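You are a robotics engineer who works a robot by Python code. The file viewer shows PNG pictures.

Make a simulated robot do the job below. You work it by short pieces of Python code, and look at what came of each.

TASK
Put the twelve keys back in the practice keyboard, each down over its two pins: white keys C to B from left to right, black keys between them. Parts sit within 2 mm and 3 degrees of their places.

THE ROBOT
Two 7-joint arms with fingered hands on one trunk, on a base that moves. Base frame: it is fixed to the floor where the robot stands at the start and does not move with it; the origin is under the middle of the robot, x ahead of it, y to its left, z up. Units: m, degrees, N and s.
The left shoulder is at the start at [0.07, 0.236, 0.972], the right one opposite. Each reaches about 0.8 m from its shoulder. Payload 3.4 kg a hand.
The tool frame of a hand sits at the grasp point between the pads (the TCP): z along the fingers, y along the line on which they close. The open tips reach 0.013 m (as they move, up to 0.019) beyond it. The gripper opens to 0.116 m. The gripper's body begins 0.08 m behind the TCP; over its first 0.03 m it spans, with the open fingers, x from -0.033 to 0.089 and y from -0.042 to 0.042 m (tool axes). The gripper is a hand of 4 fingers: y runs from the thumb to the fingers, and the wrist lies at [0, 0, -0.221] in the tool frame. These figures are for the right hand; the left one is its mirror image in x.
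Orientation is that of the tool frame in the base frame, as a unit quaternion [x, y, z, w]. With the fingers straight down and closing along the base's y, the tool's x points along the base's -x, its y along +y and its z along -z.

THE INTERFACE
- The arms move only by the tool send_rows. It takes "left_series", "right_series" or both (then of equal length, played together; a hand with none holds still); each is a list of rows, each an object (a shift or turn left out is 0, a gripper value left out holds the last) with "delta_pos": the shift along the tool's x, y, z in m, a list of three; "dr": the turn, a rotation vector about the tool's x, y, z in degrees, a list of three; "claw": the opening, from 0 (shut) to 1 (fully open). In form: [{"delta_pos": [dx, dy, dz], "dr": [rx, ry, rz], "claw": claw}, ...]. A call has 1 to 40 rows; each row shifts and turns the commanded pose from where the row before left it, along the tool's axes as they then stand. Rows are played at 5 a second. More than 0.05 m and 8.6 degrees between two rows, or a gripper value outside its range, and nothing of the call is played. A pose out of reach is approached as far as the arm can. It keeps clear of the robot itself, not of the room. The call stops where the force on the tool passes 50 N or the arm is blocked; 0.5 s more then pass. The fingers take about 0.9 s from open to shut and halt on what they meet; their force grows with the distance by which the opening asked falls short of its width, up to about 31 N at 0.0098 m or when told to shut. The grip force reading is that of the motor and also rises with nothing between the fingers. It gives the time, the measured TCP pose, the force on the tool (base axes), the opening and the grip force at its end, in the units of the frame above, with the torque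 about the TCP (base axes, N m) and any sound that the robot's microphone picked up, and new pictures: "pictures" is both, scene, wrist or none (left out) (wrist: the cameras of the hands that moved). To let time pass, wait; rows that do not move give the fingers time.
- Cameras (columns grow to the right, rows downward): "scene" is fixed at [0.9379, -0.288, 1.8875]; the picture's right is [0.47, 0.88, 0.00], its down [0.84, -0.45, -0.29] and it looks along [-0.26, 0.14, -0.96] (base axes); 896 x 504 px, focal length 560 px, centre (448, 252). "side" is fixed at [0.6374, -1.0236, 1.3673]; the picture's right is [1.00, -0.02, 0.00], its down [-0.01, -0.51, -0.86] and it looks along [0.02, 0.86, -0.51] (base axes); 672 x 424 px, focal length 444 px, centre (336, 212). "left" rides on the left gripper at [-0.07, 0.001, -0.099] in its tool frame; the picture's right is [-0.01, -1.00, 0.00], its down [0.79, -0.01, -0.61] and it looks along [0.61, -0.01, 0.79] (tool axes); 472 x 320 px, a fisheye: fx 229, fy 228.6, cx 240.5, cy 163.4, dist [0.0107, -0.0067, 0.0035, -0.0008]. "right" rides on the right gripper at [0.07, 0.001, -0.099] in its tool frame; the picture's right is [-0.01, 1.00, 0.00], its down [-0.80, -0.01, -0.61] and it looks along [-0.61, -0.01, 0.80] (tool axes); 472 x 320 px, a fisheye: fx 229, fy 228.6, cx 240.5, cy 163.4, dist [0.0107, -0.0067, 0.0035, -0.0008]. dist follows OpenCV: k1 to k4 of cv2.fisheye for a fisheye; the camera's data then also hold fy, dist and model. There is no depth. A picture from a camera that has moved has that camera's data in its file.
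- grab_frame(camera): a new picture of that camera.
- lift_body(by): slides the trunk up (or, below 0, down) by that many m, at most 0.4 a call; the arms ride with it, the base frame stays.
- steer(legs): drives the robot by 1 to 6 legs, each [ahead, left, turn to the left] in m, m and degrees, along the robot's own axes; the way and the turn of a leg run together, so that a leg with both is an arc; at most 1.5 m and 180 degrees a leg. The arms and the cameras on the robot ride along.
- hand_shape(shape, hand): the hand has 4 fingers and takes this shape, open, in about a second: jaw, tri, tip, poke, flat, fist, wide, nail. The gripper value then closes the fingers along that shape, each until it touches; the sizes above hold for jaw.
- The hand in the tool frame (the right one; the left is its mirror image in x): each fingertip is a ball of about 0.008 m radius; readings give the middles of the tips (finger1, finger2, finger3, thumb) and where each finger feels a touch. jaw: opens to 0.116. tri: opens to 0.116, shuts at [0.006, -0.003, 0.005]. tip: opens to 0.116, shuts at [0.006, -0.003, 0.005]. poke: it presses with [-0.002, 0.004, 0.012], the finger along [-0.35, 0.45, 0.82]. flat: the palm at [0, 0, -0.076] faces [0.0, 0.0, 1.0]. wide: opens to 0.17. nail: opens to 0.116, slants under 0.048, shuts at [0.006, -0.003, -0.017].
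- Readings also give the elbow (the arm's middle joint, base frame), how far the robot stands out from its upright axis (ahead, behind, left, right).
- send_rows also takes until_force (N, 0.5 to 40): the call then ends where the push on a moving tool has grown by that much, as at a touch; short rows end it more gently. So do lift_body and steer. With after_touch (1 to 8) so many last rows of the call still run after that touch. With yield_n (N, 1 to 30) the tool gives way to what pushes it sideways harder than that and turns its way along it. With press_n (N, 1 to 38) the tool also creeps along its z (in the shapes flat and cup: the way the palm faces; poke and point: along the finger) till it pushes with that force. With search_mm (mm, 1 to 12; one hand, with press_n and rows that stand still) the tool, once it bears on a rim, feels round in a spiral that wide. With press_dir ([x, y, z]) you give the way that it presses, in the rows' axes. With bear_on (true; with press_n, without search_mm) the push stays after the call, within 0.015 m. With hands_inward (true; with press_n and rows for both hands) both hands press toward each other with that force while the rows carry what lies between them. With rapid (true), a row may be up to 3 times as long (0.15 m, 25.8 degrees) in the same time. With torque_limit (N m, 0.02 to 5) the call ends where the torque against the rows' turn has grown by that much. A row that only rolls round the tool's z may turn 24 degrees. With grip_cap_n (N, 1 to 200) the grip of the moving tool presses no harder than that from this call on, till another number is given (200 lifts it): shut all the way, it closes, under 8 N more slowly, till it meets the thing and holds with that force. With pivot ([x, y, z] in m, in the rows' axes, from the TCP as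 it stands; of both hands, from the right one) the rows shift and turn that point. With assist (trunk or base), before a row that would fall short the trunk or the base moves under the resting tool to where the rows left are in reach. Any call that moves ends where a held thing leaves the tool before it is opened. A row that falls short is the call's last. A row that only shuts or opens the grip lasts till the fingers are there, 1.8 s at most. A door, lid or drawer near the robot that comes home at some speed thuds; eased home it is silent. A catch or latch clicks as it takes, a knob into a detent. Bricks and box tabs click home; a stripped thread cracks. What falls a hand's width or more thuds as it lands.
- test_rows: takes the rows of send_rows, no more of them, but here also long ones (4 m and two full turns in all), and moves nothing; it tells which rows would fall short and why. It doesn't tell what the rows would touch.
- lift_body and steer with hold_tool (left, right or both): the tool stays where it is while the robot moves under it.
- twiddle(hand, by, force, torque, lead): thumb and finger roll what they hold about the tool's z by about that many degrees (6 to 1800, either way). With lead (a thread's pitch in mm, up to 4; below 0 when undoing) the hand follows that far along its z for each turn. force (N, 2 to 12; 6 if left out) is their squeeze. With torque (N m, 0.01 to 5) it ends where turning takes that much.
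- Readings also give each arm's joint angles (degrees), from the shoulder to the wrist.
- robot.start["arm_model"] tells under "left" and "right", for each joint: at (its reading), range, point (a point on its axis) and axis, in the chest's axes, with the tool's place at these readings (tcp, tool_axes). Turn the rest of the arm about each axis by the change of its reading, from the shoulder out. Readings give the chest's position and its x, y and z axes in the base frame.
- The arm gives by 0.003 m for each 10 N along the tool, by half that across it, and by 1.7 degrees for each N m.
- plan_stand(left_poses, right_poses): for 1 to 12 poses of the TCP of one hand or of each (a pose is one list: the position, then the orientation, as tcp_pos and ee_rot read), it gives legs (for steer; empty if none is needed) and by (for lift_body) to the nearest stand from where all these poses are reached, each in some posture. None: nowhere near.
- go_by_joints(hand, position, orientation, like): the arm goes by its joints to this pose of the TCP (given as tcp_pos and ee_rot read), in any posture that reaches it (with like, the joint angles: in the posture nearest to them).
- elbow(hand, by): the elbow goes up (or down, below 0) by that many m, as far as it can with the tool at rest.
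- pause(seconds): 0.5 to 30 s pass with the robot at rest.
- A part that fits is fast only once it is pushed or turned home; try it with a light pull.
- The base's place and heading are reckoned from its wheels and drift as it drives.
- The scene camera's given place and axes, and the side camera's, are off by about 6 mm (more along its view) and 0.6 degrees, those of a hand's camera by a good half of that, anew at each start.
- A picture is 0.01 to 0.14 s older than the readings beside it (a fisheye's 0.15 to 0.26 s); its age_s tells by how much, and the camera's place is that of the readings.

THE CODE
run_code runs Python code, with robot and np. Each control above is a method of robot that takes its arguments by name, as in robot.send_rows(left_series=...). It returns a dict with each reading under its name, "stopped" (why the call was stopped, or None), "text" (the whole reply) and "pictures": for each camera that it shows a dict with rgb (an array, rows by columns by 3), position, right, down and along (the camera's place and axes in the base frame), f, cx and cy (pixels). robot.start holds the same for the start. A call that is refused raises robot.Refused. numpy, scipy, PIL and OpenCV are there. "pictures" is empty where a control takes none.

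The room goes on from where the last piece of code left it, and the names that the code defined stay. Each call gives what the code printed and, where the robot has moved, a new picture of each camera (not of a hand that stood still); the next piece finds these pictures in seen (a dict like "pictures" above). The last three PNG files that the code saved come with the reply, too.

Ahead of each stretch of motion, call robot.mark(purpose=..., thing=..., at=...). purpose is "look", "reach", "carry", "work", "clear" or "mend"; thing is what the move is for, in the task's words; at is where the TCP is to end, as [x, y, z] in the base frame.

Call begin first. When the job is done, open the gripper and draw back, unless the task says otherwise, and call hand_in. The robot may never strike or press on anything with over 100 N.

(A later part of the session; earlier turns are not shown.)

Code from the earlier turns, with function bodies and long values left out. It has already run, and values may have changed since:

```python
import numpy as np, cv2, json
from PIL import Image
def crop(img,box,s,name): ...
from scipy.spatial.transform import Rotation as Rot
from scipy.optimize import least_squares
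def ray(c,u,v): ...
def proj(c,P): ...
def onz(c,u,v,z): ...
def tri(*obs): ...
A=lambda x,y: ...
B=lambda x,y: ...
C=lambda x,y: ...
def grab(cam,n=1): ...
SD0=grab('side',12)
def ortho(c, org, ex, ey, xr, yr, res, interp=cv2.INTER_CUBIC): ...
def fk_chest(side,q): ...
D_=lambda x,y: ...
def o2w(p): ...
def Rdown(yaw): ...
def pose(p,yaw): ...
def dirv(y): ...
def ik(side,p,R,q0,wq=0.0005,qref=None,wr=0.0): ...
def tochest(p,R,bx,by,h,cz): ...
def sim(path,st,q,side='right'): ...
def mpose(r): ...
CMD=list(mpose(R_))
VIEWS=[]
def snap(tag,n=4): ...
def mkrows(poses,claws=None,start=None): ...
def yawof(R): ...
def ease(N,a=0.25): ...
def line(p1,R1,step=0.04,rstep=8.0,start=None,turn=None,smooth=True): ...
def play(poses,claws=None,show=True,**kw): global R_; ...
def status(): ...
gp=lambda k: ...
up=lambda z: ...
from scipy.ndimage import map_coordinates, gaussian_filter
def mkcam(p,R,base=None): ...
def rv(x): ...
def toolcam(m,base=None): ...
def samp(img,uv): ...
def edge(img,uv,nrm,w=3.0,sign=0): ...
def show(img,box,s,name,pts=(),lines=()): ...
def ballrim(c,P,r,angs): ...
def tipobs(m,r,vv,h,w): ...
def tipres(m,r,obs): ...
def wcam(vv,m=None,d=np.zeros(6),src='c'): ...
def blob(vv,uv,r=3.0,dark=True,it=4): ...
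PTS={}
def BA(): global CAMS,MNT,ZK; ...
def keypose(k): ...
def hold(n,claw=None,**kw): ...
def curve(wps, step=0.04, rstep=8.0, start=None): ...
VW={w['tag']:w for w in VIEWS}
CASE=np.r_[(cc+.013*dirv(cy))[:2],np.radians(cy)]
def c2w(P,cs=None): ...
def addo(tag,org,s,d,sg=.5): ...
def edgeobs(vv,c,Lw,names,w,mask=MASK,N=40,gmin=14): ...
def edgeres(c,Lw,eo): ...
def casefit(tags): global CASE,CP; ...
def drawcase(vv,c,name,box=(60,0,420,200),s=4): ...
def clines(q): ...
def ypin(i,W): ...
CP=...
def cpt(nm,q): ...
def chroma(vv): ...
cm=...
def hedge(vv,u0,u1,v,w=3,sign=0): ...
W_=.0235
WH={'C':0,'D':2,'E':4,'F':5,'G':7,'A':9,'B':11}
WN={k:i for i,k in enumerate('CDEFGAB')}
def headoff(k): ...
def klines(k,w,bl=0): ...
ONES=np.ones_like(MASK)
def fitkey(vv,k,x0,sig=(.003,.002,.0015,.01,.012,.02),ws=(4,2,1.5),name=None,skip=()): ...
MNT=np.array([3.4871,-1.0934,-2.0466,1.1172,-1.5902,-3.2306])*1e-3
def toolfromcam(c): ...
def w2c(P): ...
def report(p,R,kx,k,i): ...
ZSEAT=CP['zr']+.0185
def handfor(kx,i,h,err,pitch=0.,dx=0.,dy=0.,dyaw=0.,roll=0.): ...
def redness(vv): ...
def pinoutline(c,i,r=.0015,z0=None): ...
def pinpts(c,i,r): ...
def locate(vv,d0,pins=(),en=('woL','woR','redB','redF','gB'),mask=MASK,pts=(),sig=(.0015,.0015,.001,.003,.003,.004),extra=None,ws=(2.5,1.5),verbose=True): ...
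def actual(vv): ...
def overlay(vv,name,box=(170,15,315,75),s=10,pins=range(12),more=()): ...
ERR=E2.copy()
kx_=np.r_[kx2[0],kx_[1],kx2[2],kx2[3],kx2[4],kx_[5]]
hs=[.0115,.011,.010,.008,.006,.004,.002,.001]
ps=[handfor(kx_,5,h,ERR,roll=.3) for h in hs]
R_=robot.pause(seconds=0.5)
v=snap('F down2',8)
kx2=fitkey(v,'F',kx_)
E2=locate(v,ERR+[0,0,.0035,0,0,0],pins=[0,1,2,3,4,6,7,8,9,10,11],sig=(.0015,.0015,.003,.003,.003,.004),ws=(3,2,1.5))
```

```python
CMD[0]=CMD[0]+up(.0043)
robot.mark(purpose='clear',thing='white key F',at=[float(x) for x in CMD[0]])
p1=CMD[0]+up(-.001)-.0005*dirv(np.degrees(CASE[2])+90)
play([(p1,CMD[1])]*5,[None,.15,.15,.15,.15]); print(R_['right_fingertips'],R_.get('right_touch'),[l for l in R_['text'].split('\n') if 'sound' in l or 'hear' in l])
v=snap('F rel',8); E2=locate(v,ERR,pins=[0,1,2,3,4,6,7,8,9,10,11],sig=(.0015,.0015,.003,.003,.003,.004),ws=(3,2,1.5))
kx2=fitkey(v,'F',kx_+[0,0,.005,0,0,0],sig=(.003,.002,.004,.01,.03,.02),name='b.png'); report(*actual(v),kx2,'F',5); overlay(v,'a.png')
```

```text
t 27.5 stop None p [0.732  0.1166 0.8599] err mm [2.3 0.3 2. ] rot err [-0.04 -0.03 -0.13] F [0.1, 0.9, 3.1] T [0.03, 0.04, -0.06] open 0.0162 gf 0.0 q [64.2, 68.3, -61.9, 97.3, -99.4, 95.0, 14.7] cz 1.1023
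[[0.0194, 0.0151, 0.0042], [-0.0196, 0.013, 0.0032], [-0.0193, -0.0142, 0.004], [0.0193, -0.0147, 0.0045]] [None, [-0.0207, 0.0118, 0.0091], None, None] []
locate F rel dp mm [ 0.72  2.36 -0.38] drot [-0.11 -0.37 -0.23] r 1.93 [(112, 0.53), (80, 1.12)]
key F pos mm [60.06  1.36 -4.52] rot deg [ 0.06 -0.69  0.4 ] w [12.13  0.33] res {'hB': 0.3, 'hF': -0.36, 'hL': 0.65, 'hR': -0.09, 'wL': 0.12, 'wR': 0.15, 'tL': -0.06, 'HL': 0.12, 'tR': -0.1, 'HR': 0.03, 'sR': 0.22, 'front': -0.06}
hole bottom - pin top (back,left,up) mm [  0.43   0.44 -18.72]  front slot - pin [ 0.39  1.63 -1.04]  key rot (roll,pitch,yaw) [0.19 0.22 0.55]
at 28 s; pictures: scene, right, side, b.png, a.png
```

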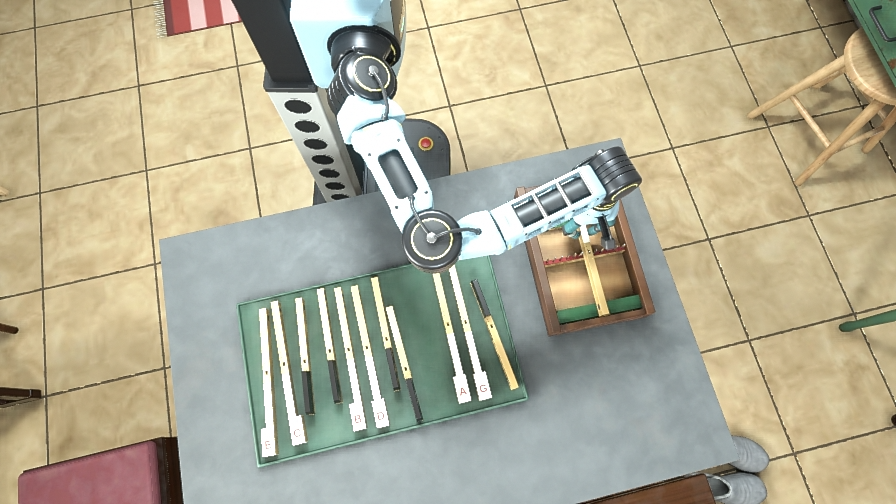

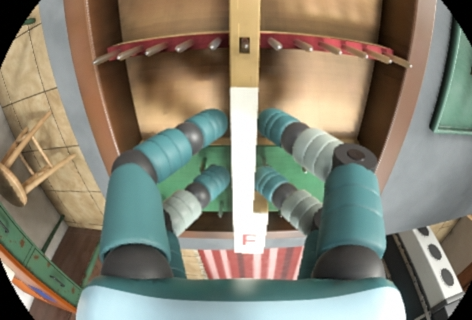

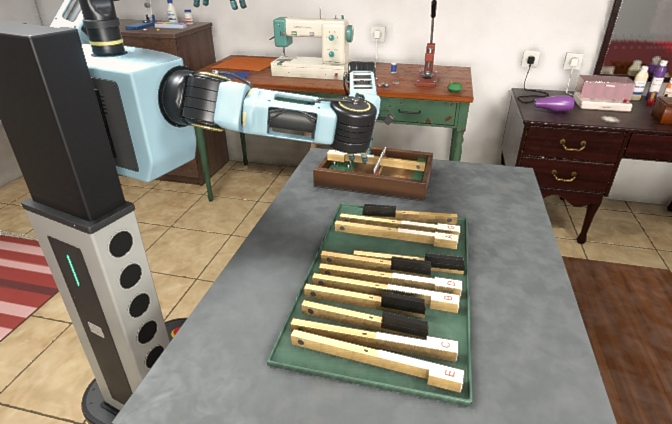

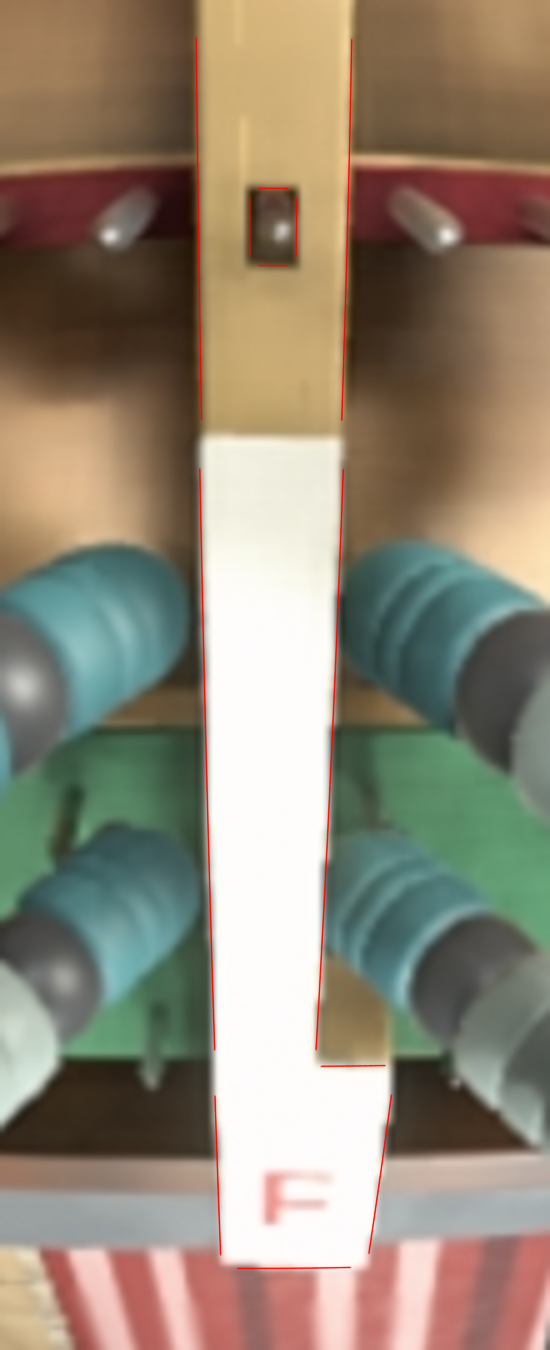

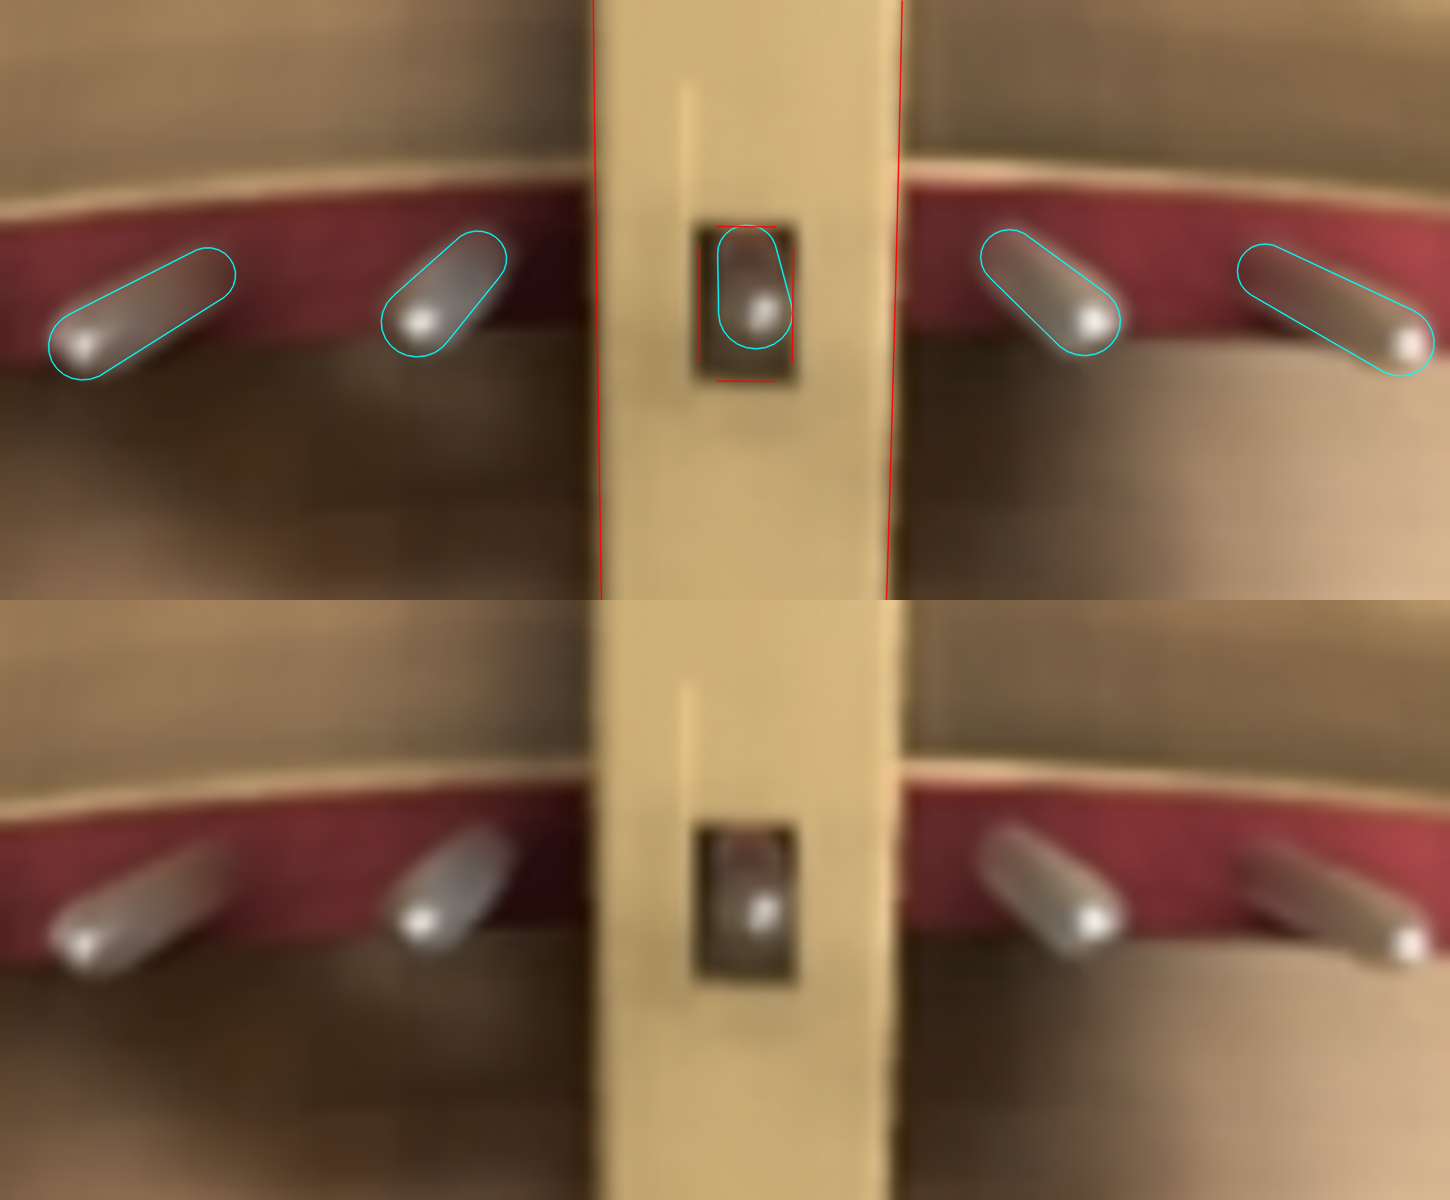

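```python
p0=CMD[0].copy(); robot.mark(purpose='clear',thing='white key F',at=[float(x) for x in p0+up(.025)])
ps=[(p0+up(z),CMD[1]) for z in (.001,.002,.004,.010,.018,.024,.025,.025,.025,.025,.025)]
play(ps,[.22]*len(ps)); print(R_['right_fingertips'],R_.get('right_touch'),[l for l in R_['text'].split('\n') if 'sound' in l or 'hear' in l])
v=snap('F rel2',8); E2=locate(v,ERR+[0,0,.001,0,0,0],pins=[0,1,2,3,4,6,7,8,9,10,11],sig=(.0015,.0015,.003,.003,.003,.004),ws=(3,2,1.5))
def seatedkx(vv,i,h=0):
    p,R=actual(vv); return np.r_[R.T@(c2w([0,ypin(i,W_),ZSEAT+h])-p),Rot.from_matrix(R.T@Rdown(np.degrees(CASE[2]))).as_rotvec()]
kx2=fitkey(v,'F',seatedkx(v,5,.001),sig=(.003,.002,.004,.01,.03,.02),name='b.png'); report(*actual(v),kx2,'F',5); overlay(v,'a.png')
show(grab('side',4)['rgb'],(300,128,440,200),10,'c.png');
```

```text
t 29.8 stop None p [0.7304 0.1144 0.8826] err mm [ 0.7 -1.9 -0.3] rot err [-0.17 -0.12 -0.13] F [0.7, 0.7, -1.3] T [0.01, 0.01, 0.02] open 0.0266 gf 0.1 q [66.3, 68.5, -60.5, 97.9, -98.2, 98.4, 14.9] cz 1.1023
[[0.0193, 0.0203, 0.0037], [-0.0184, 0.0203, 0.0048], [-0.0194, -0.0204, 0.0038], [0.0188, -0.0216, 0.0041]] None []
locate F rel2 dp mm [ 0.4   0.85 -2.02] drot [-0.25 -0.53 -0.09] r 1.76 [(119, 0.5), (84, 1.24)]
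key F pos mm [58.88  0.63 22.57] rot deg [-0.01 -0.48  0.45] w [12.35  0.37] res {'hB': 0.49, 'hF': -0.56, 'hL': 0.36, 'hR': -0.17, 'wL': 0.06, 'wR': 0.09, 'tL': -0.02, 'HL': 0.05, 'tR': -0.05, 'HR': -0.06, 'sR': 0.18, 'front': -0.09}
hole bottom - pin top (back,left,up) mm [  0.04  -0.23 -22.26]  front slot - pin [ 0.02  0.75 -5.44]  key rot (roll,pitch,yaw) [0.04 0.63 0.46]
at 30 s; pictures: scene, right, side, b.png, a.png, c.png
```

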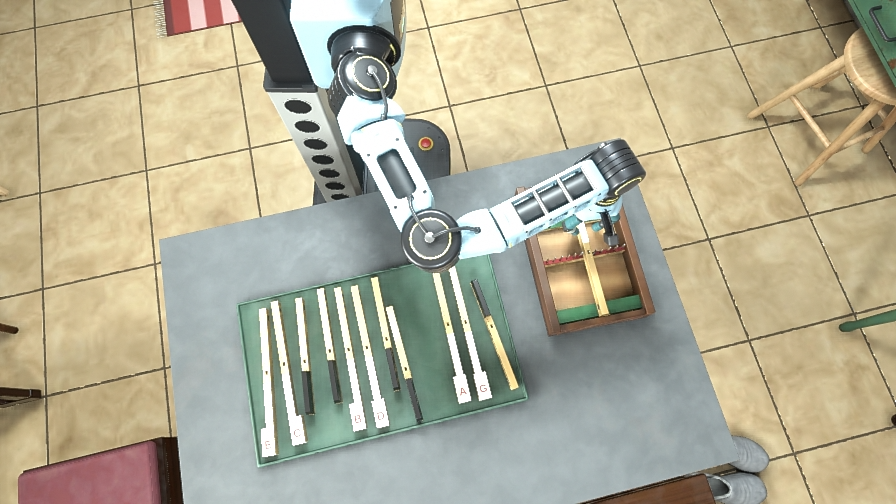

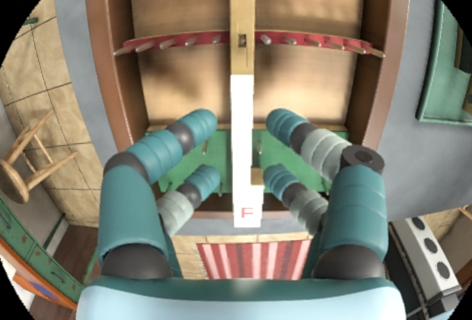

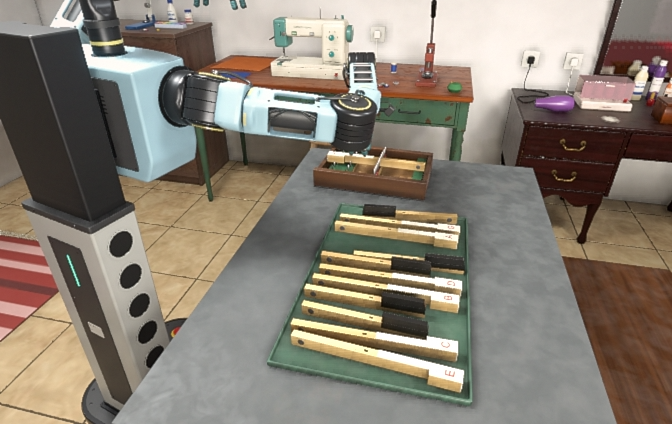

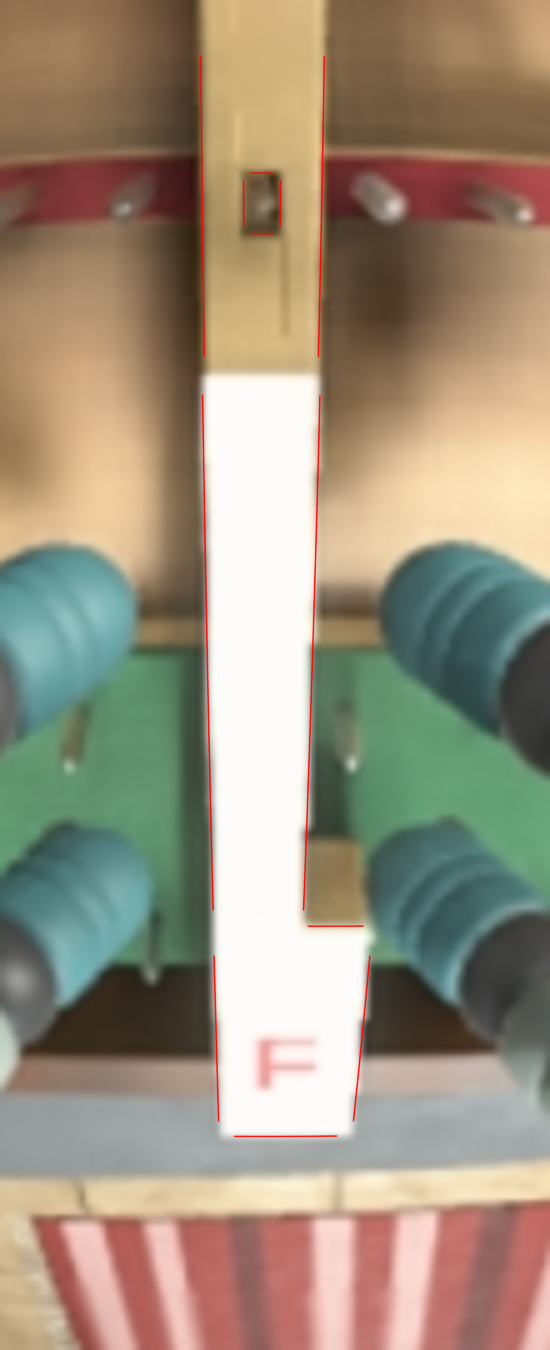

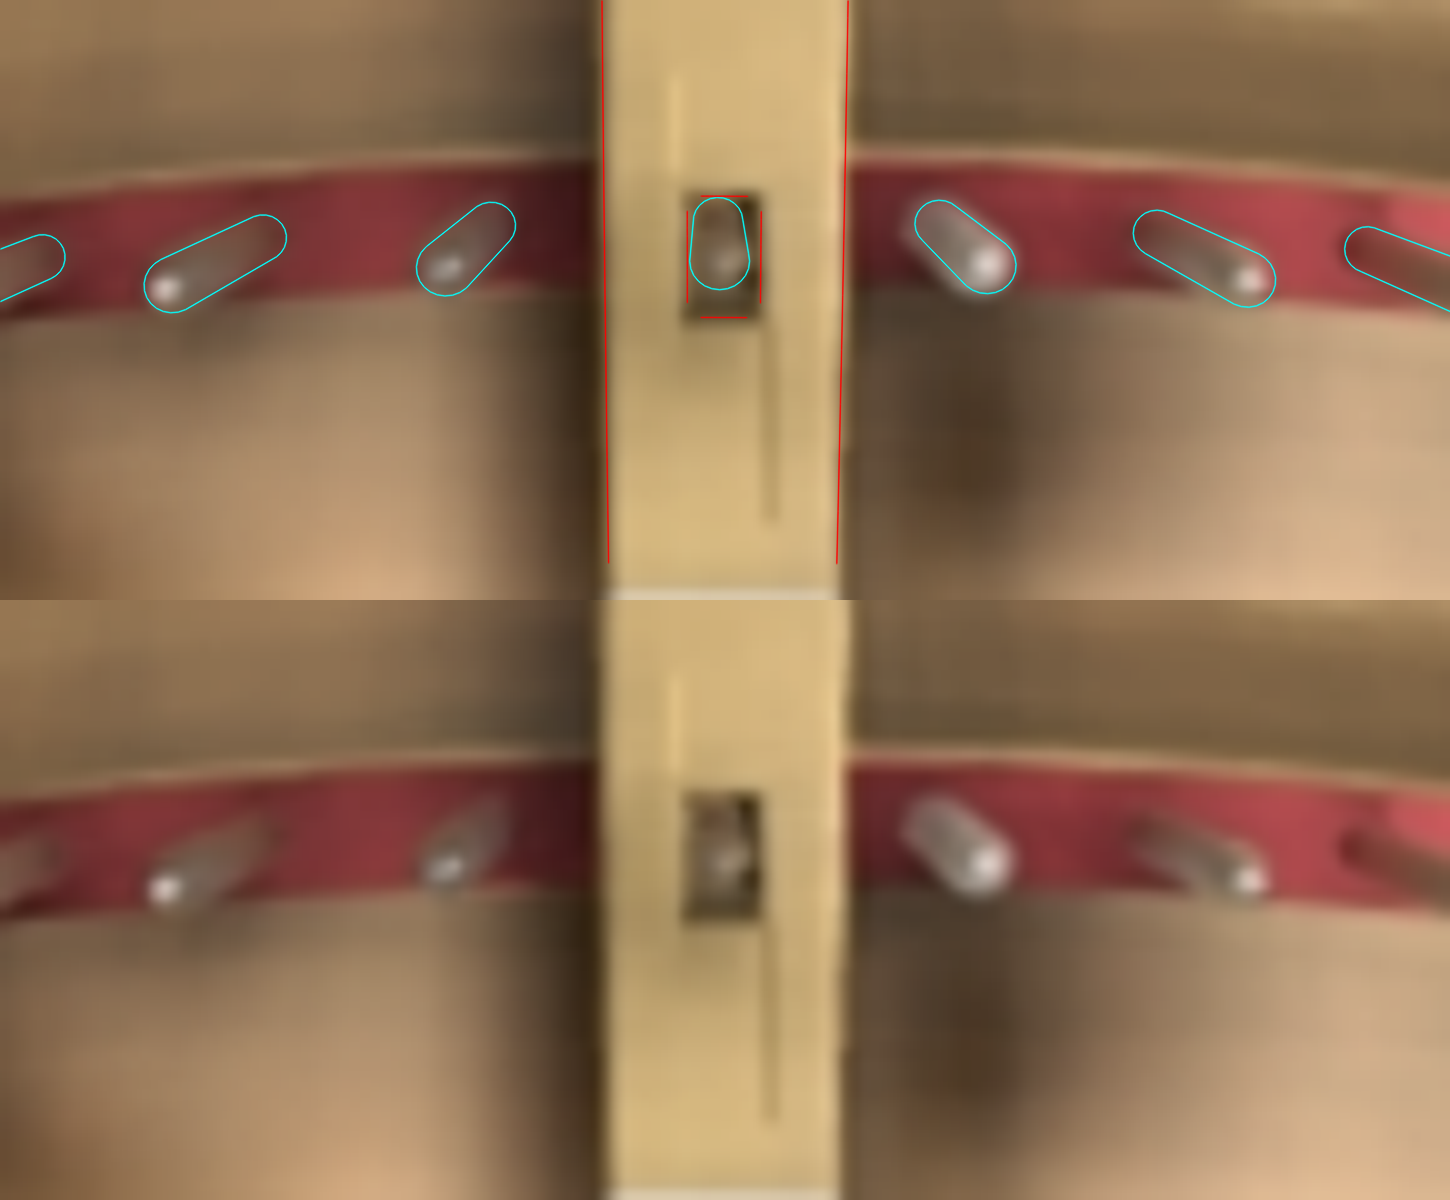

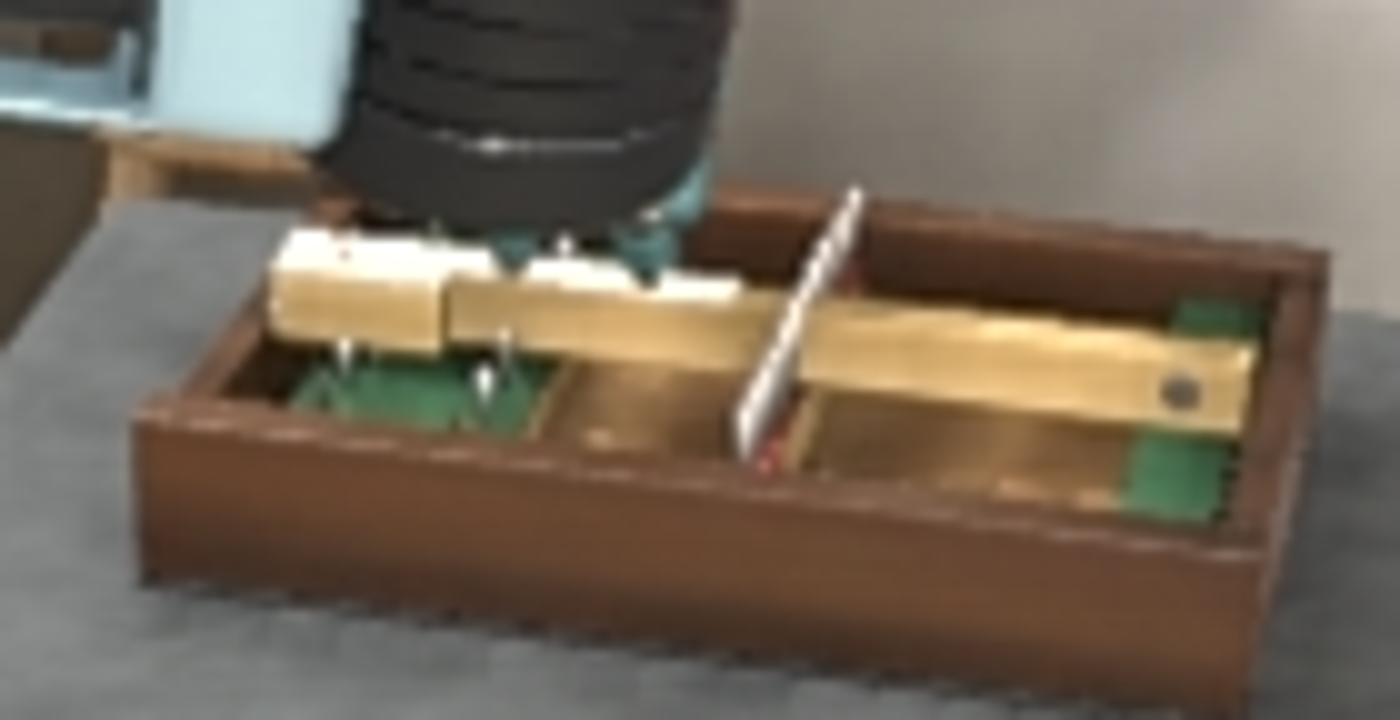

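```python
ct=toolcam(MNT)
for tg,u,vb in (('F rel2',257,167.6),('F hover',258,190),('F grip',258,190)):
    vv=VW.setdefault(tg,[w for w in VIEWS if w['tag']==tg][0]); kx=vv['key']; Rk=rv(kx[3:])
    zs=np.arange(.012,.028,.00025); uv=proj(ct,kx[:3]+np.c_[np.full(len(zs),-.0985),np.full(len(zs),.0125 if tg!='F rel2' else .011),zs]@Rk.T); I=samp(vv['f32'],uv); g=np.linalg.norm(I[4:]-I[:-4],axis=1); print(tg,'bottom at',zs[2:-2][g.argmax()])
sdv=grab('side',8); cs=dict(cm['sd'],rgb=sdv['rgb'],f32=sdv['f32'])
o=ortho(cs,c2w([0,ypin(5,W_)-.0061,0]),[0,0,1.],-dirv(np.degrees(CASE[2])),(.82,.88),(-.14,.16),.0002).copy()
for z,col in ((CP['zr'],(0,255,255)),(ZSEAT,(255,0,255))): o[int((.88-z)/.0002),::4]=col
Image.fromarray(o).save('a.png')
for x0,x1 in ((-.09,-.02),(.02,.09)):
    P=c2w(np.c_[np.linspace(x0,x1,30),np.full(30,ypin(5,W_)-.0061),np.full(30,.839)]); uv=proj(cs,P); d=proj(cs,P+up(.001))-uv; sc_=np.linalg.norm(d,axis=1); e,g=edge(cs['f32'],uv,d/sc_[:,None],2); print('bottom edge z',.839+np.median(((e-uv)*d).sum(1)/sc_**2)*1e-3)
# rail height from the red felt seen obliquely by the side and scene cameras
s0=dict(cm['sd'],rgb=SD0['rgb'])
L=[(proj(s0,np.linspace(*c2w(l),30)),(0,255,255)) for k,l in clines(CP).items() if k in('redB','gB','woR','woL','gF')]
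show(SD0['rgb'],(305,138,440,205),10,'b.png',lines=L,pts=[(proj(s0,c2w([cpt(('bal',i),CP) for i in range(12)]+[cpt(('wt',i),CP) for i in range(7)])),(0,0,255))]);
```

```text
F rel2 bottom at 0.019250000000000007
F hover bottom at 0.026500000000000013
F grip bottom at 0.014250000000000002
bottom edge z 0.8371543253547011
bottom edge z 0.8365812597479089
at 30 s; pictures: a.png, b.png
```

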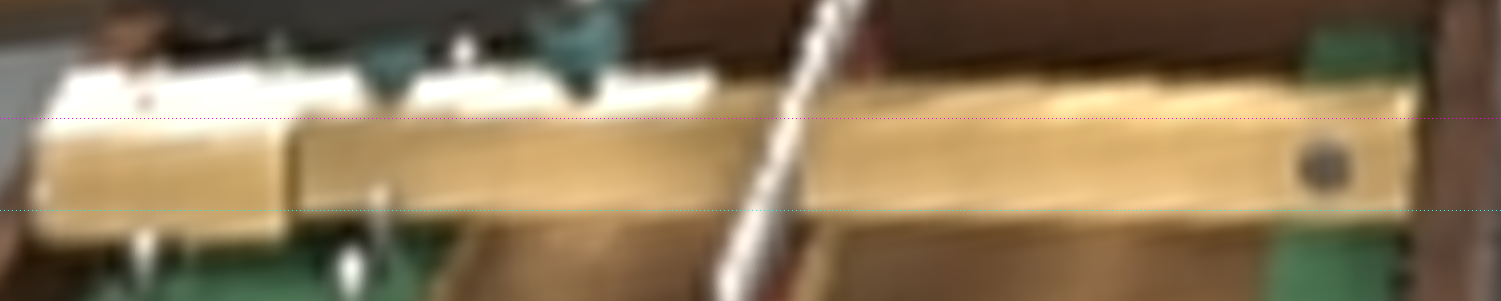

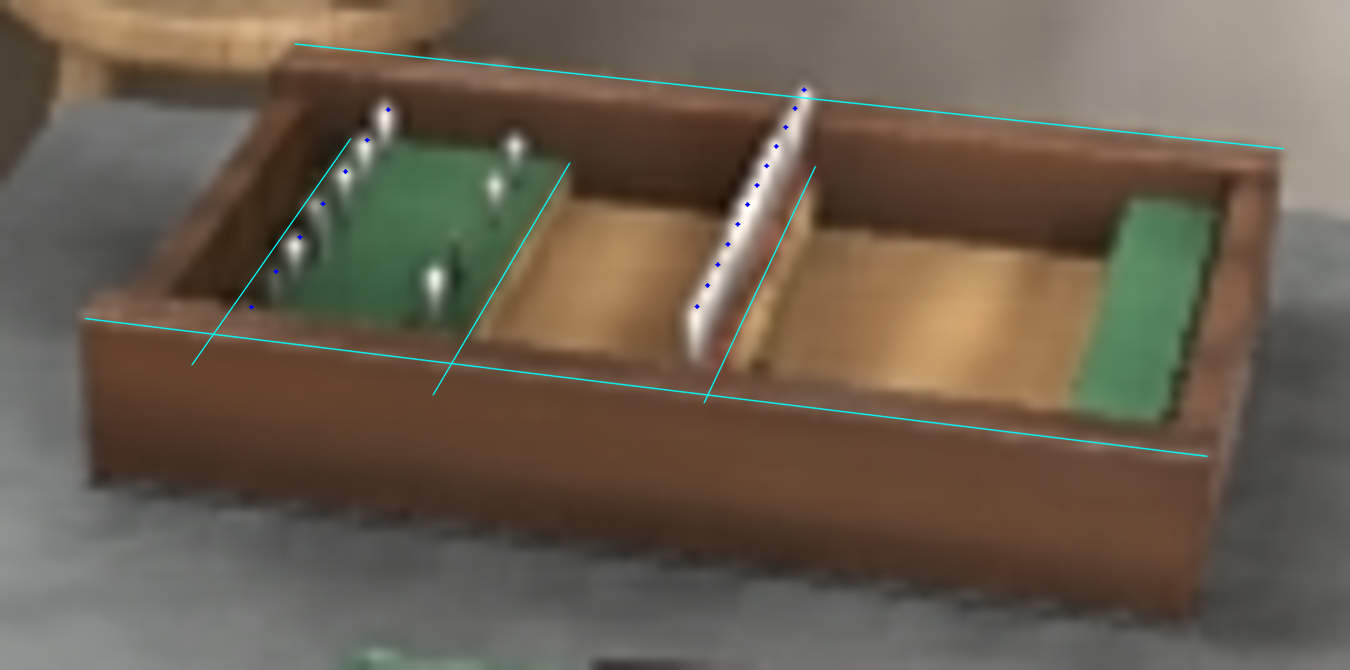

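```python
ZSEAT=.859; KH=.0212; GX=.048
def report(p,R,kx,k,i):
    Rk=R@rv(kx[3:]); pk=p+R@kx[:3]
    fs=[-.123,headoff(k),KH] if k in WH else [-.08,0,KH]; fp=[-.123,(3-WN[k])*W_,CP['zft']] if k in WH else [-.08,ypin(i,W_),CP['zft']]
    a=w2c(pk+Rk@[0,0,KH])-[0,ypin(i,W_),CP['zr']]; b=w2c(pk+Rk@fs)-[fp[0],fp[1],CP['zr']]
    e=Rot.from_matrix(Rdown(np.degrees(CASE[2])).T@Rk).as_rotvec()
    print(k,'vs seat (back,left,up) mm: hole',(a*1e3).round(2),' front slot',(b*1e3).round(2),' rot (roll,pitch,yaw)',np.degrees(e).round(2))
def keypose(k,gx=None):
    gx=GX if gx is None else gx
    d=PTS['e'+k]-PTS['h'+k]; y=np.degrees(np.arctan2(d[1],d[0])); return PTS['h'+k]-gx*dirv(y),y
def traykx(vv,k):
    g,y=keypose(k); p,R=vv['cp'],vv['cR']; return np.r_[R.T@(PTS['h'+k]-p),Rot.from_matrix(R.T@Rdown(y)).as_rotvec()]
x=fitkey(VW['F low2'],'F',traykx(VW['F low2'],'F')); print('F hover fit -> world',VW['F low2']['cp']+VW['F low2']['cR']@x[:3],PTS['hF'])
def name(k): return 'white key '+k if k in WH else 'black key'
def turnto(y,ccw):
    d=(y-yawof(CMD[1]))%360
    if d<45: return d
    if d>315: return d-360
    return d if ccw else d-360
def tokey(k,gx=None,zg=.0024,claw=.172,hov=.028):
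    g,y=keypose(k,gx); g=g+up(zg); robot.mark(purpose='reach',thing=name(k),at=[float(x) for x in g])
    p0=CMD[0].copy(); dy=turnto(y,False); e=g+up(hov)
    mid=lambda s,z:np.r_[(p0+(e-p0)*s)[:2],z]
    ps=curve([(mid(.03,max(p0[2]+.015,.905)),dy*.02),(mid(.35,.93),dy*.36),(mid(.9,.895),dy*.93),(e,dy)])
    Rend=Rdown(y); rest=Rot.from_matrix(ps[-1][1].T@Rend).as_rotvec()
    ps=[(p,R@rv(rest*(j+1)/len(ps))) for j,(p,R) in enumerate(ps)]
    ps+=[ps[-1]]*4; t_=robot.test_rows(right_series=mkrows(ps))['text']
    assert t_.startswith('every row'),t_
    play(ps,[None]*2+[claw]*(len(ps)-2))
    v=snap(k+' tray',6); VW[v['tag']]=v; return v
v=tokey('E'); kx_=fitkey(v,'E',traykx(v,'E'),name='a.png'); print('pred',traykx(v,'E')*1e3,R_['right_fingertips'],R_['right_elbow'])
```

```text
key F pos mm [56.97  0.09 27.79] rot deg [-0.06 -0.24  0.09] w [12.41  0.38] res {'hB': 0.01, 'hF': -0.01, 'hL': 0.32, 'hR': 0.09, 'wL': 0.11, 'wR': 0.07, 'tL': -0.04, 'HL': 0.08, 'tR': -0.02, 'HR': -0.04, 'sR': 0.03, 'front': -0.04}
F hover fit -> world [ 0.783  -0.2711  0.8245] [ 0.784  -0.2712  0.8244]
Traceback (most recent call last):
  File "code35", line 32, in <module>
    v=tokey('E'); kx_=fitkey(v,'E',traykx(v,'E'),name='a.png'); print('pred',traykx(v,'E')*1e3,R_['right_fingertips'],R_['right_elbow'])
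  File "code35", line 29, in tokey
    assert t_.startswith('every row'),t_
           ~~~~~~~~~~~~~^^^^^^^^^^^^^
AssertionError: right hand would fall short: row 20, 21 (row 20: joint 2, 6 at its end (1 is at the shoulder); short by 0.028 m and 7.0 degrees; another posture of the arm reaches the last pose; with assist the robot looks for a place from which the rows are in reach)
right fingertips at the last pose, as now bent (base frame): [[0.723, -0.537, 0.853], [0.759, -0.549, 0.853], [0.745, -0.588, 0.853], [0.71, -0.575, 0.853]]
at 30 s; pictures: scene, side
```

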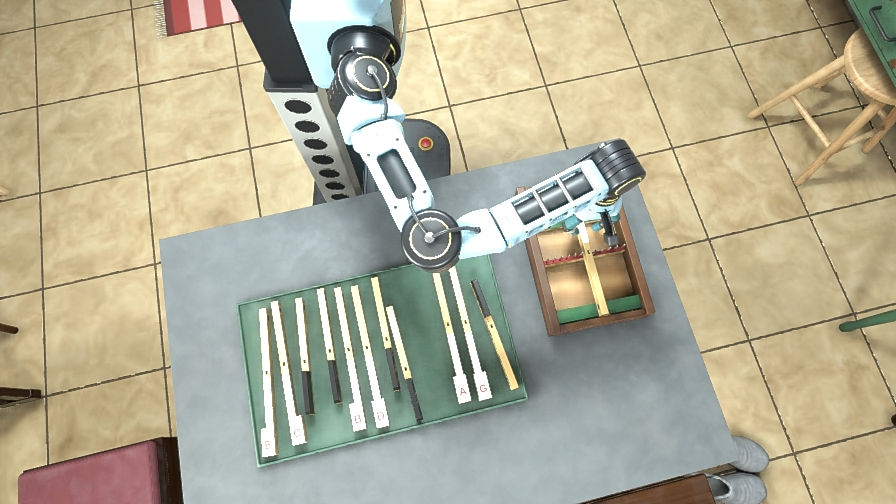

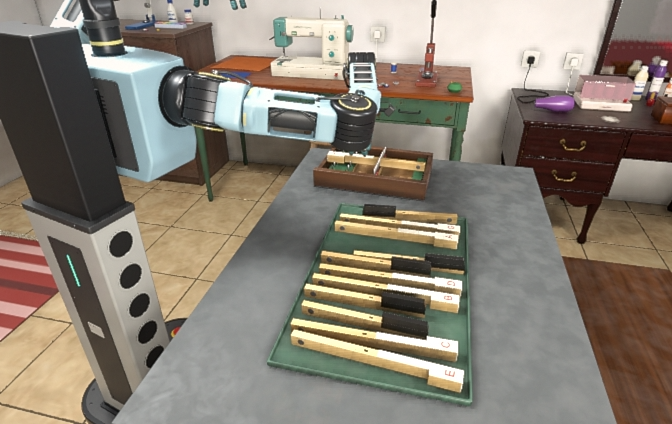

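```python
SH=np.array([.411,-.168])
def swing(p0,e,s,z,b=0.):
    a=p0[:2]-SH; c=e[:2]-SH; r=np.linalg.norm(a)*(1-s)+np.linalg.norm(c)*s+b*4*s*(1-s); t_=np.arctan2(a[1],a[0])*(1-s)+np.arctan2(c[1],c[0])*s
    return np.r_[SH+r*np.array([np.cos(t_),np.sin(t_)]),z]
def finish(ps,Rend):
    rest=Rot.from_matrix(ps[-1][1].T@Rend).as_rotvec()
    return [(p,R@rv(rest*(j+1)/len(ps))) for j,(p,R) in enumerate(ps)]
def outpath(k,gx=None,zg=.0024,hov=.028,b=0.,zm=.92,start=None):
    st=CMD if start is None else start
    g,y=keypose(k,gx); g=g+up(zg); p0=st[0].copy(); e=g+up(hov); d=(y-yawof(st[1]))%360; dy=d if d<45 else d-360
    m=lambda s,z:swing(p0,e,s,z,b)
    return finish(curve([(m(.03,max(p0[2]+.015,.905)),dy*.02),(m(.3,zm),dy*.3),(m(.6,zm),dy*.62),(m(.92,.89),dy*.94),(e,dy)],start=st),Rdown(y)),g
for b in (0,.03,.06):
    for zm in (.90,.93):
        ps,g=outpath('E',b=b,zm=zm); print(b,zm,len(ps),robot.test_rows(right_series=mkrows(ps))['text'].split('\n')[0])
```

```text
0 0.9 27 every row is in reach
0 0.93 27 every row is in reach
0.03 0.9 27 every row is in reach
0.03 0.93 27 every row is in reach
0.06 0.9 27 every row is in reach
0.06 0.93 27 every row is in reach
at 30 s; pictures: scene, side
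```

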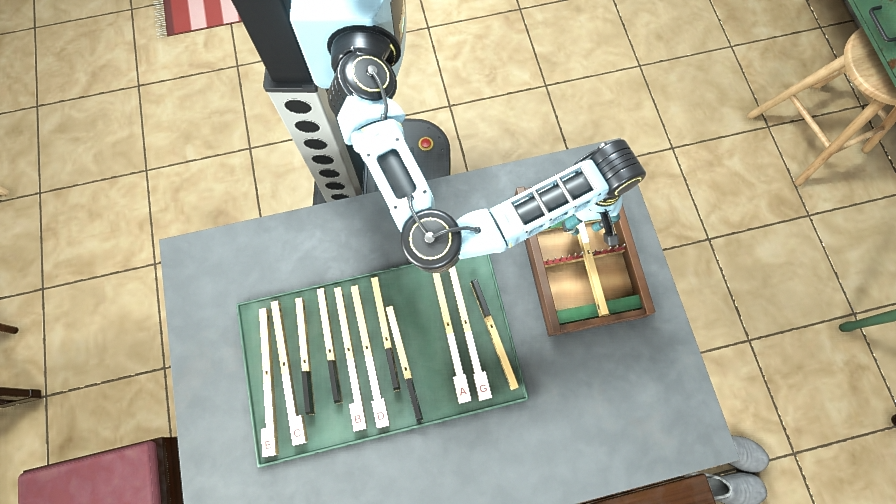

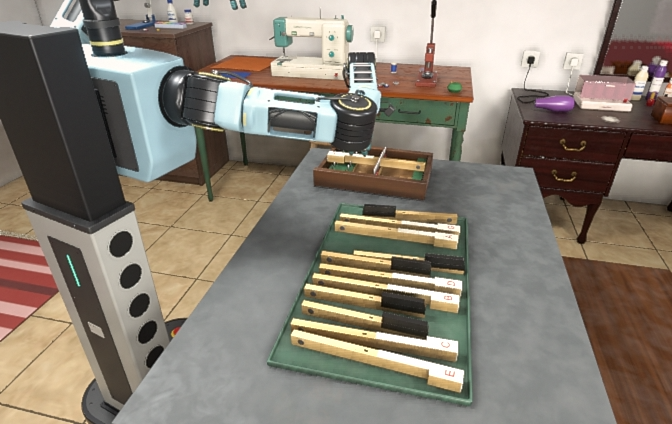

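```python
def tokey(k,gx=None,zg=.0024,claw=.172,hov=.028,b=0.01,pre=()):
    ps,g=outpath(k,gx,zg,hov,b); ps+=[ps[-1]]*4
    robot.mark(purpose='reach',thing=name(k),at=[float(x) for x in g])
    t_=robot.test_rows(right_series=mkrows(ps))['text']; assert t_.startswith('every row'),t_
    play(ps,[None]*4+[claw]*(len(ps)-4))
    v=snap(k+' tray',6); VW[v['tag']]=v; return v
v=tokey('E'); kx_=fitkey(v,'E',traykx(v,'E'),name='a.png'); print('pred',traykx(v,'E')*1e3,R_['right_fingertips'],R_['right_elbow'])
```

```text
t 36.1 stop None p [ 0.7343 -0.5587  0.8569] err mm [0.2 1.7 2.1] rot err [ 0.11 -0.02 -0.23] F [-0.8, 0.1, -0.3] T [-0.03, 0.01, -0.01] open 0.0199 gf 0.0 q [75.7, 145.4, -103.0, 68.9, -70.8, 75.0, 89.5] cz 1.1032
key E pos mm [49.93 -2.01 30.16] rot deg [0.12 0.11 0.77] w [12.36  0.38] res {'hB': 0.09, 'hF': -0.03, 'wL': 4.55, 'wR': -0.1, 'tL': -0.29, 'HL': -0.04, 'sL': 0.49, 'tR': 0.15, 'HR': -0.15, 'front': 0.15}
pred [48.   0.  30.4 -0.  -0.   0. ] [[0.0197, 0.0176, 0.0048], [-0.0182, 0.0167, 0.0038], [-0.0187, -0.0179, 0.004], [0.0189, -0.0181, 0.0048]] [0.4669, -0.4336, 1.1479]
at 36 s; pictures: scene, right, side, a.png
```

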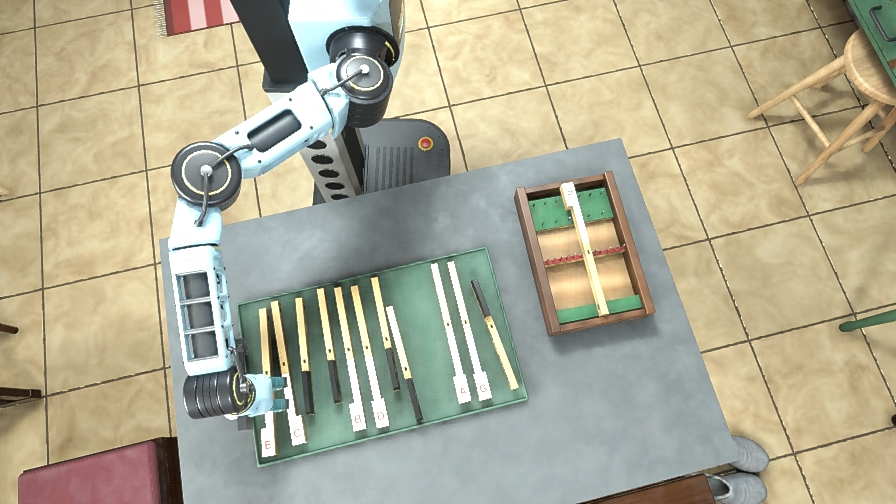

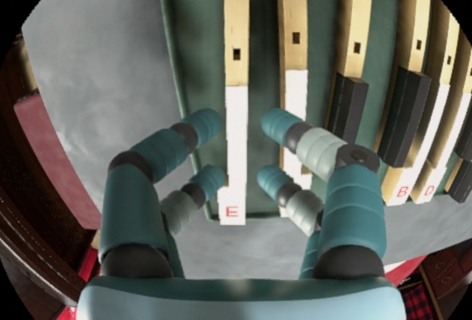

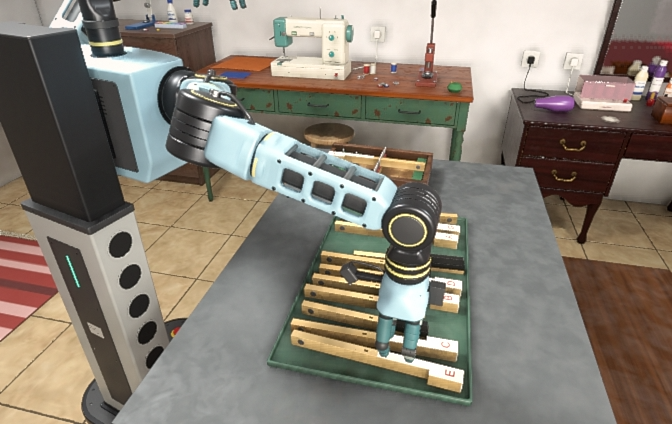

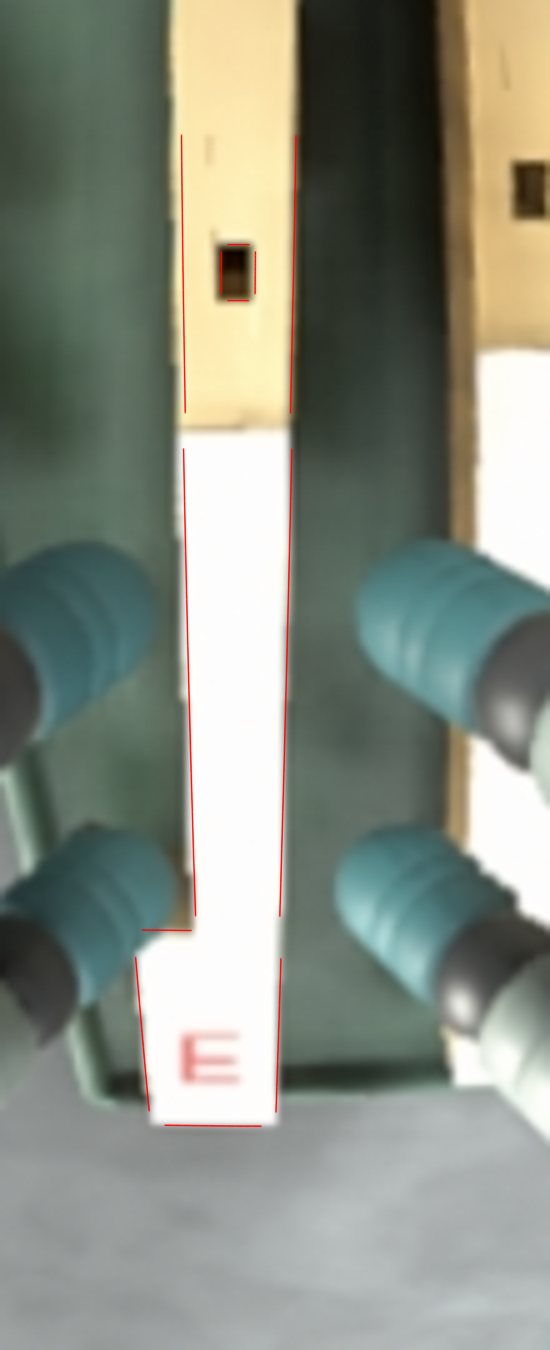

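```python
def fitkey(vv,k,x0,sig=(.003,.002,.0015,.01,.012,.02),ws=(3,2,1.5),name=None,skip=(),pre=True,quiet=False):
    ct=toolcam(MNT); x0=np.array(x0,float); w0=.0131 if k in('C','D','E') else .0124
    if pre:
        g=gaussian_filter(vv['f32'].mean(2),2); best=None
        for dx in np.arange(-.004,.0041,.0005):
            for dy in np.arange(-.005,.0051,.0005):
                P=x0[:3]+[dx,dy,0]+np.array([[0,0,0],[0,.004,0],[0,-.004,0],[.006,0,0],[-.006,0,0]]); uv=proj(ct,P)
                I=map_coordinates(g,[uv[:,1]-.5,uv[:,0]-.5],order=1); s=I[1:].min()-I[0]
                if best is None or s>best[0]: best=(s,dx,dy)
        x0[:2]+=best[1:]
    x=np.r_[x0,w0,.0004]
    def LW(x): return {a:b@rv(x[3:6]).T+x[:3] for a,b in klines(k,x[6],x[7]).items()}
    for w in ws:
        Lw=LW(x); eo=[]
        for a in Lw:
            if a in skip: continue
            eo+=edgeobs(vv,ct,Lw,[a],min(w,2.5) if a in('hL','hR') else w,mask=ONES,N={'h':5,'w':14,'t':24,'H':10,'s':4,'f':6}.get(a[0],12),gmin=10)
        x=least_squares(lambda x:np.r_[edgeres(ct,LW(x),eo)/.6,(x[:6]-x0)/sig,(x[6]-w0)/.0005,(x[7]-.0004)/.0002],x,loss='soft_l1',x_scale=.001).x
    if not quiet: print('key',k,'pos mm',(x[:3]*1e3).round(2),'rot deg',np.degrees(x[3:6]).round(2),'w',(x[6:]*1e3).round(2),'res',{e[0]:round(float(edgeres(ct,LW(x),[e]).mean()),2) for e in eo})
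    vv['key']=x[:6]; vv['klines']=[(proj(ct,np.linspace(*l,12)),(255,0,0)) for l in LW(x).values()]
    if name: show(vv['rgb'],(190,0,300,270),4,name,lines=vv['klines'])
    return x[:6]
kx_=fitkey(v,'E',traykx(v,'E'),name='a.png',ws=(4,2,1.5))
def traypnp(vv,ks,r=5):
    d=np.zeros(6); ob=[]
    for k in ks:
        q=proj(wcam(vv),PTS['h'+k])+vv.get('shift',0)
        if 6<q[0]<466 and 8<q[1]<105: ob.append((k,blob(vv,q,r if abs(q[0]-240)>90 else 6.5)))
    f=lambda d:np.r_[np.concatenate([(proj(wcam(vv,None,d),PTS['h'+k])-q)/.5 for k,q in ob]),d[:3]/.002,d[3:]/.004]
    d=least_squares(f,d,loss='soft_l1',x_scale=.001).x; print('tray pnp',[k for k,q in ob],(d[:3]*1e3).round(2),np.degrees(d[3:]).round(2),(f(d)[:-6]*.5).round(1)); return d
v['shift']=proj(toolcam(MNT),kx_[:3])-proj(wcam(v),PTS['hE']); d=traypnp(v,['E','C','b1','b2','B'])
```

```text
key E pos mm [49.98 -2.53 29.77] rot deg [0.04 0.21 0.54] w [13.23  0.29] res {'hB': 0.0, 'hF': 0.02, 'hL': 0.0, 'hR': -0.12, 'wL': 0.03, 'wR': 0.02, 'tL': -0.02, 'HL': -0.07, 'sL': 0.46, 'tR': 0.01, 'HR': -0.05, 'front': 0.1}
tray pnp ['E', 'C', 'b1', 'b2', 'B'] [2.73 1.8  0.72] [ 0.03 -0.01  0.16] [ 0.1  0.1  0.1  0.  -0.1  0.1 -0.1 -0.2  0.3 -0.1]
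at 36 s; pictures: a.png
```

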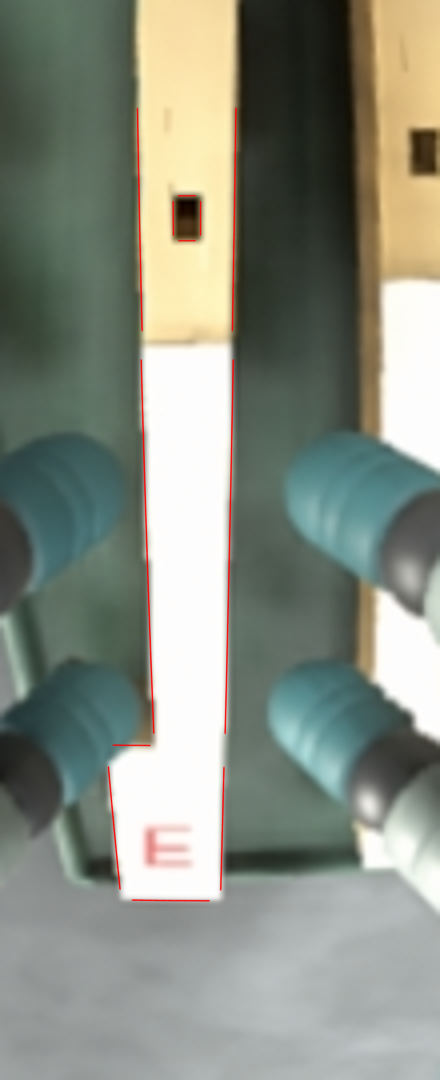

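```python
def grip(k,kx,gx=None,zt=.0018,desc=None,cap=12):
    gx=GX if gx is None else gx
    p,R=CMD; dyaw=kx[5]; R1=R@rv([0,0,dyaw])
    hole=p+R@kx[:3]; p1=hole-R1@np.array([gx,.0004,zt])
    if desc is not None: p1[2]=p[2]-desc
    N=5; ps=[]
    for s,sl in zip((.15,.45,.75,.93,1),(.5,.9,1,1,1)):
        q=p+(p1-p)*sl; q[2]=p[2]+(p1[2]-p[2])*s; ps.append((q,R@rv([0,0,dyaw*sl])))
    play(ps+[ps[-1]]*1+[ps[-1]]*3,[None]*6+[0.]*3,grip_cap_n=cap)
    print(R_['right_fingertips'],R_.get('right_touch'))
    v=snap(k+' grip',4); VW[v['tag']]=v
    return fitkey(v,k,[gx,.0005,zt,0,0,0],name='a.png')
kx_=grip('E',kx_,desc=.0286)
```

```text
t 39.0 stop None p [ 0.7316 -0.5634  0.8278] err mm [ 0.5 -0.4  1.6] rot err [-0.27 -0.19 -0.16] F [0.4, -0.3, -0.4] T [-0.01, -0.03, 0.01] open 0.0097 gf 11.9 q [78.3, 144.7, -107.0, 68.1, -71.6, 71.7, 89.4] cz 1.1032
[[0.0193, 0.0123, 0.0049], [-0.0188, 0.0112, 0.0043], [-0.0193, -0.013, 0.0037], [0.0192, -0.0102, 0.0036]] [[0.0193, 0.0068, 0.0043], [-0.0182, 0.0061, 0.0046], [-0.0193, -0.0073, 0.0034], [0.0174, -0.0059, 0.0039]]
key E pos mm [49.04  1.09  0.35] rot deg [0.09 0.52 1.48] w [12.93  0.22] res {'hB': -0.1, 'hF': 0.12, 'hL': 0.2, 'hR': -0.42, 'wL': -0.0, 'wR': 0.03, 'tL': 0.02, 'HL': -0.03, 'sL': 0.25, 'tR': -0.1, 'HR': 0.09, 'front': 0.16}
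at 39 s; pictures: scene, right, side, a.png
```

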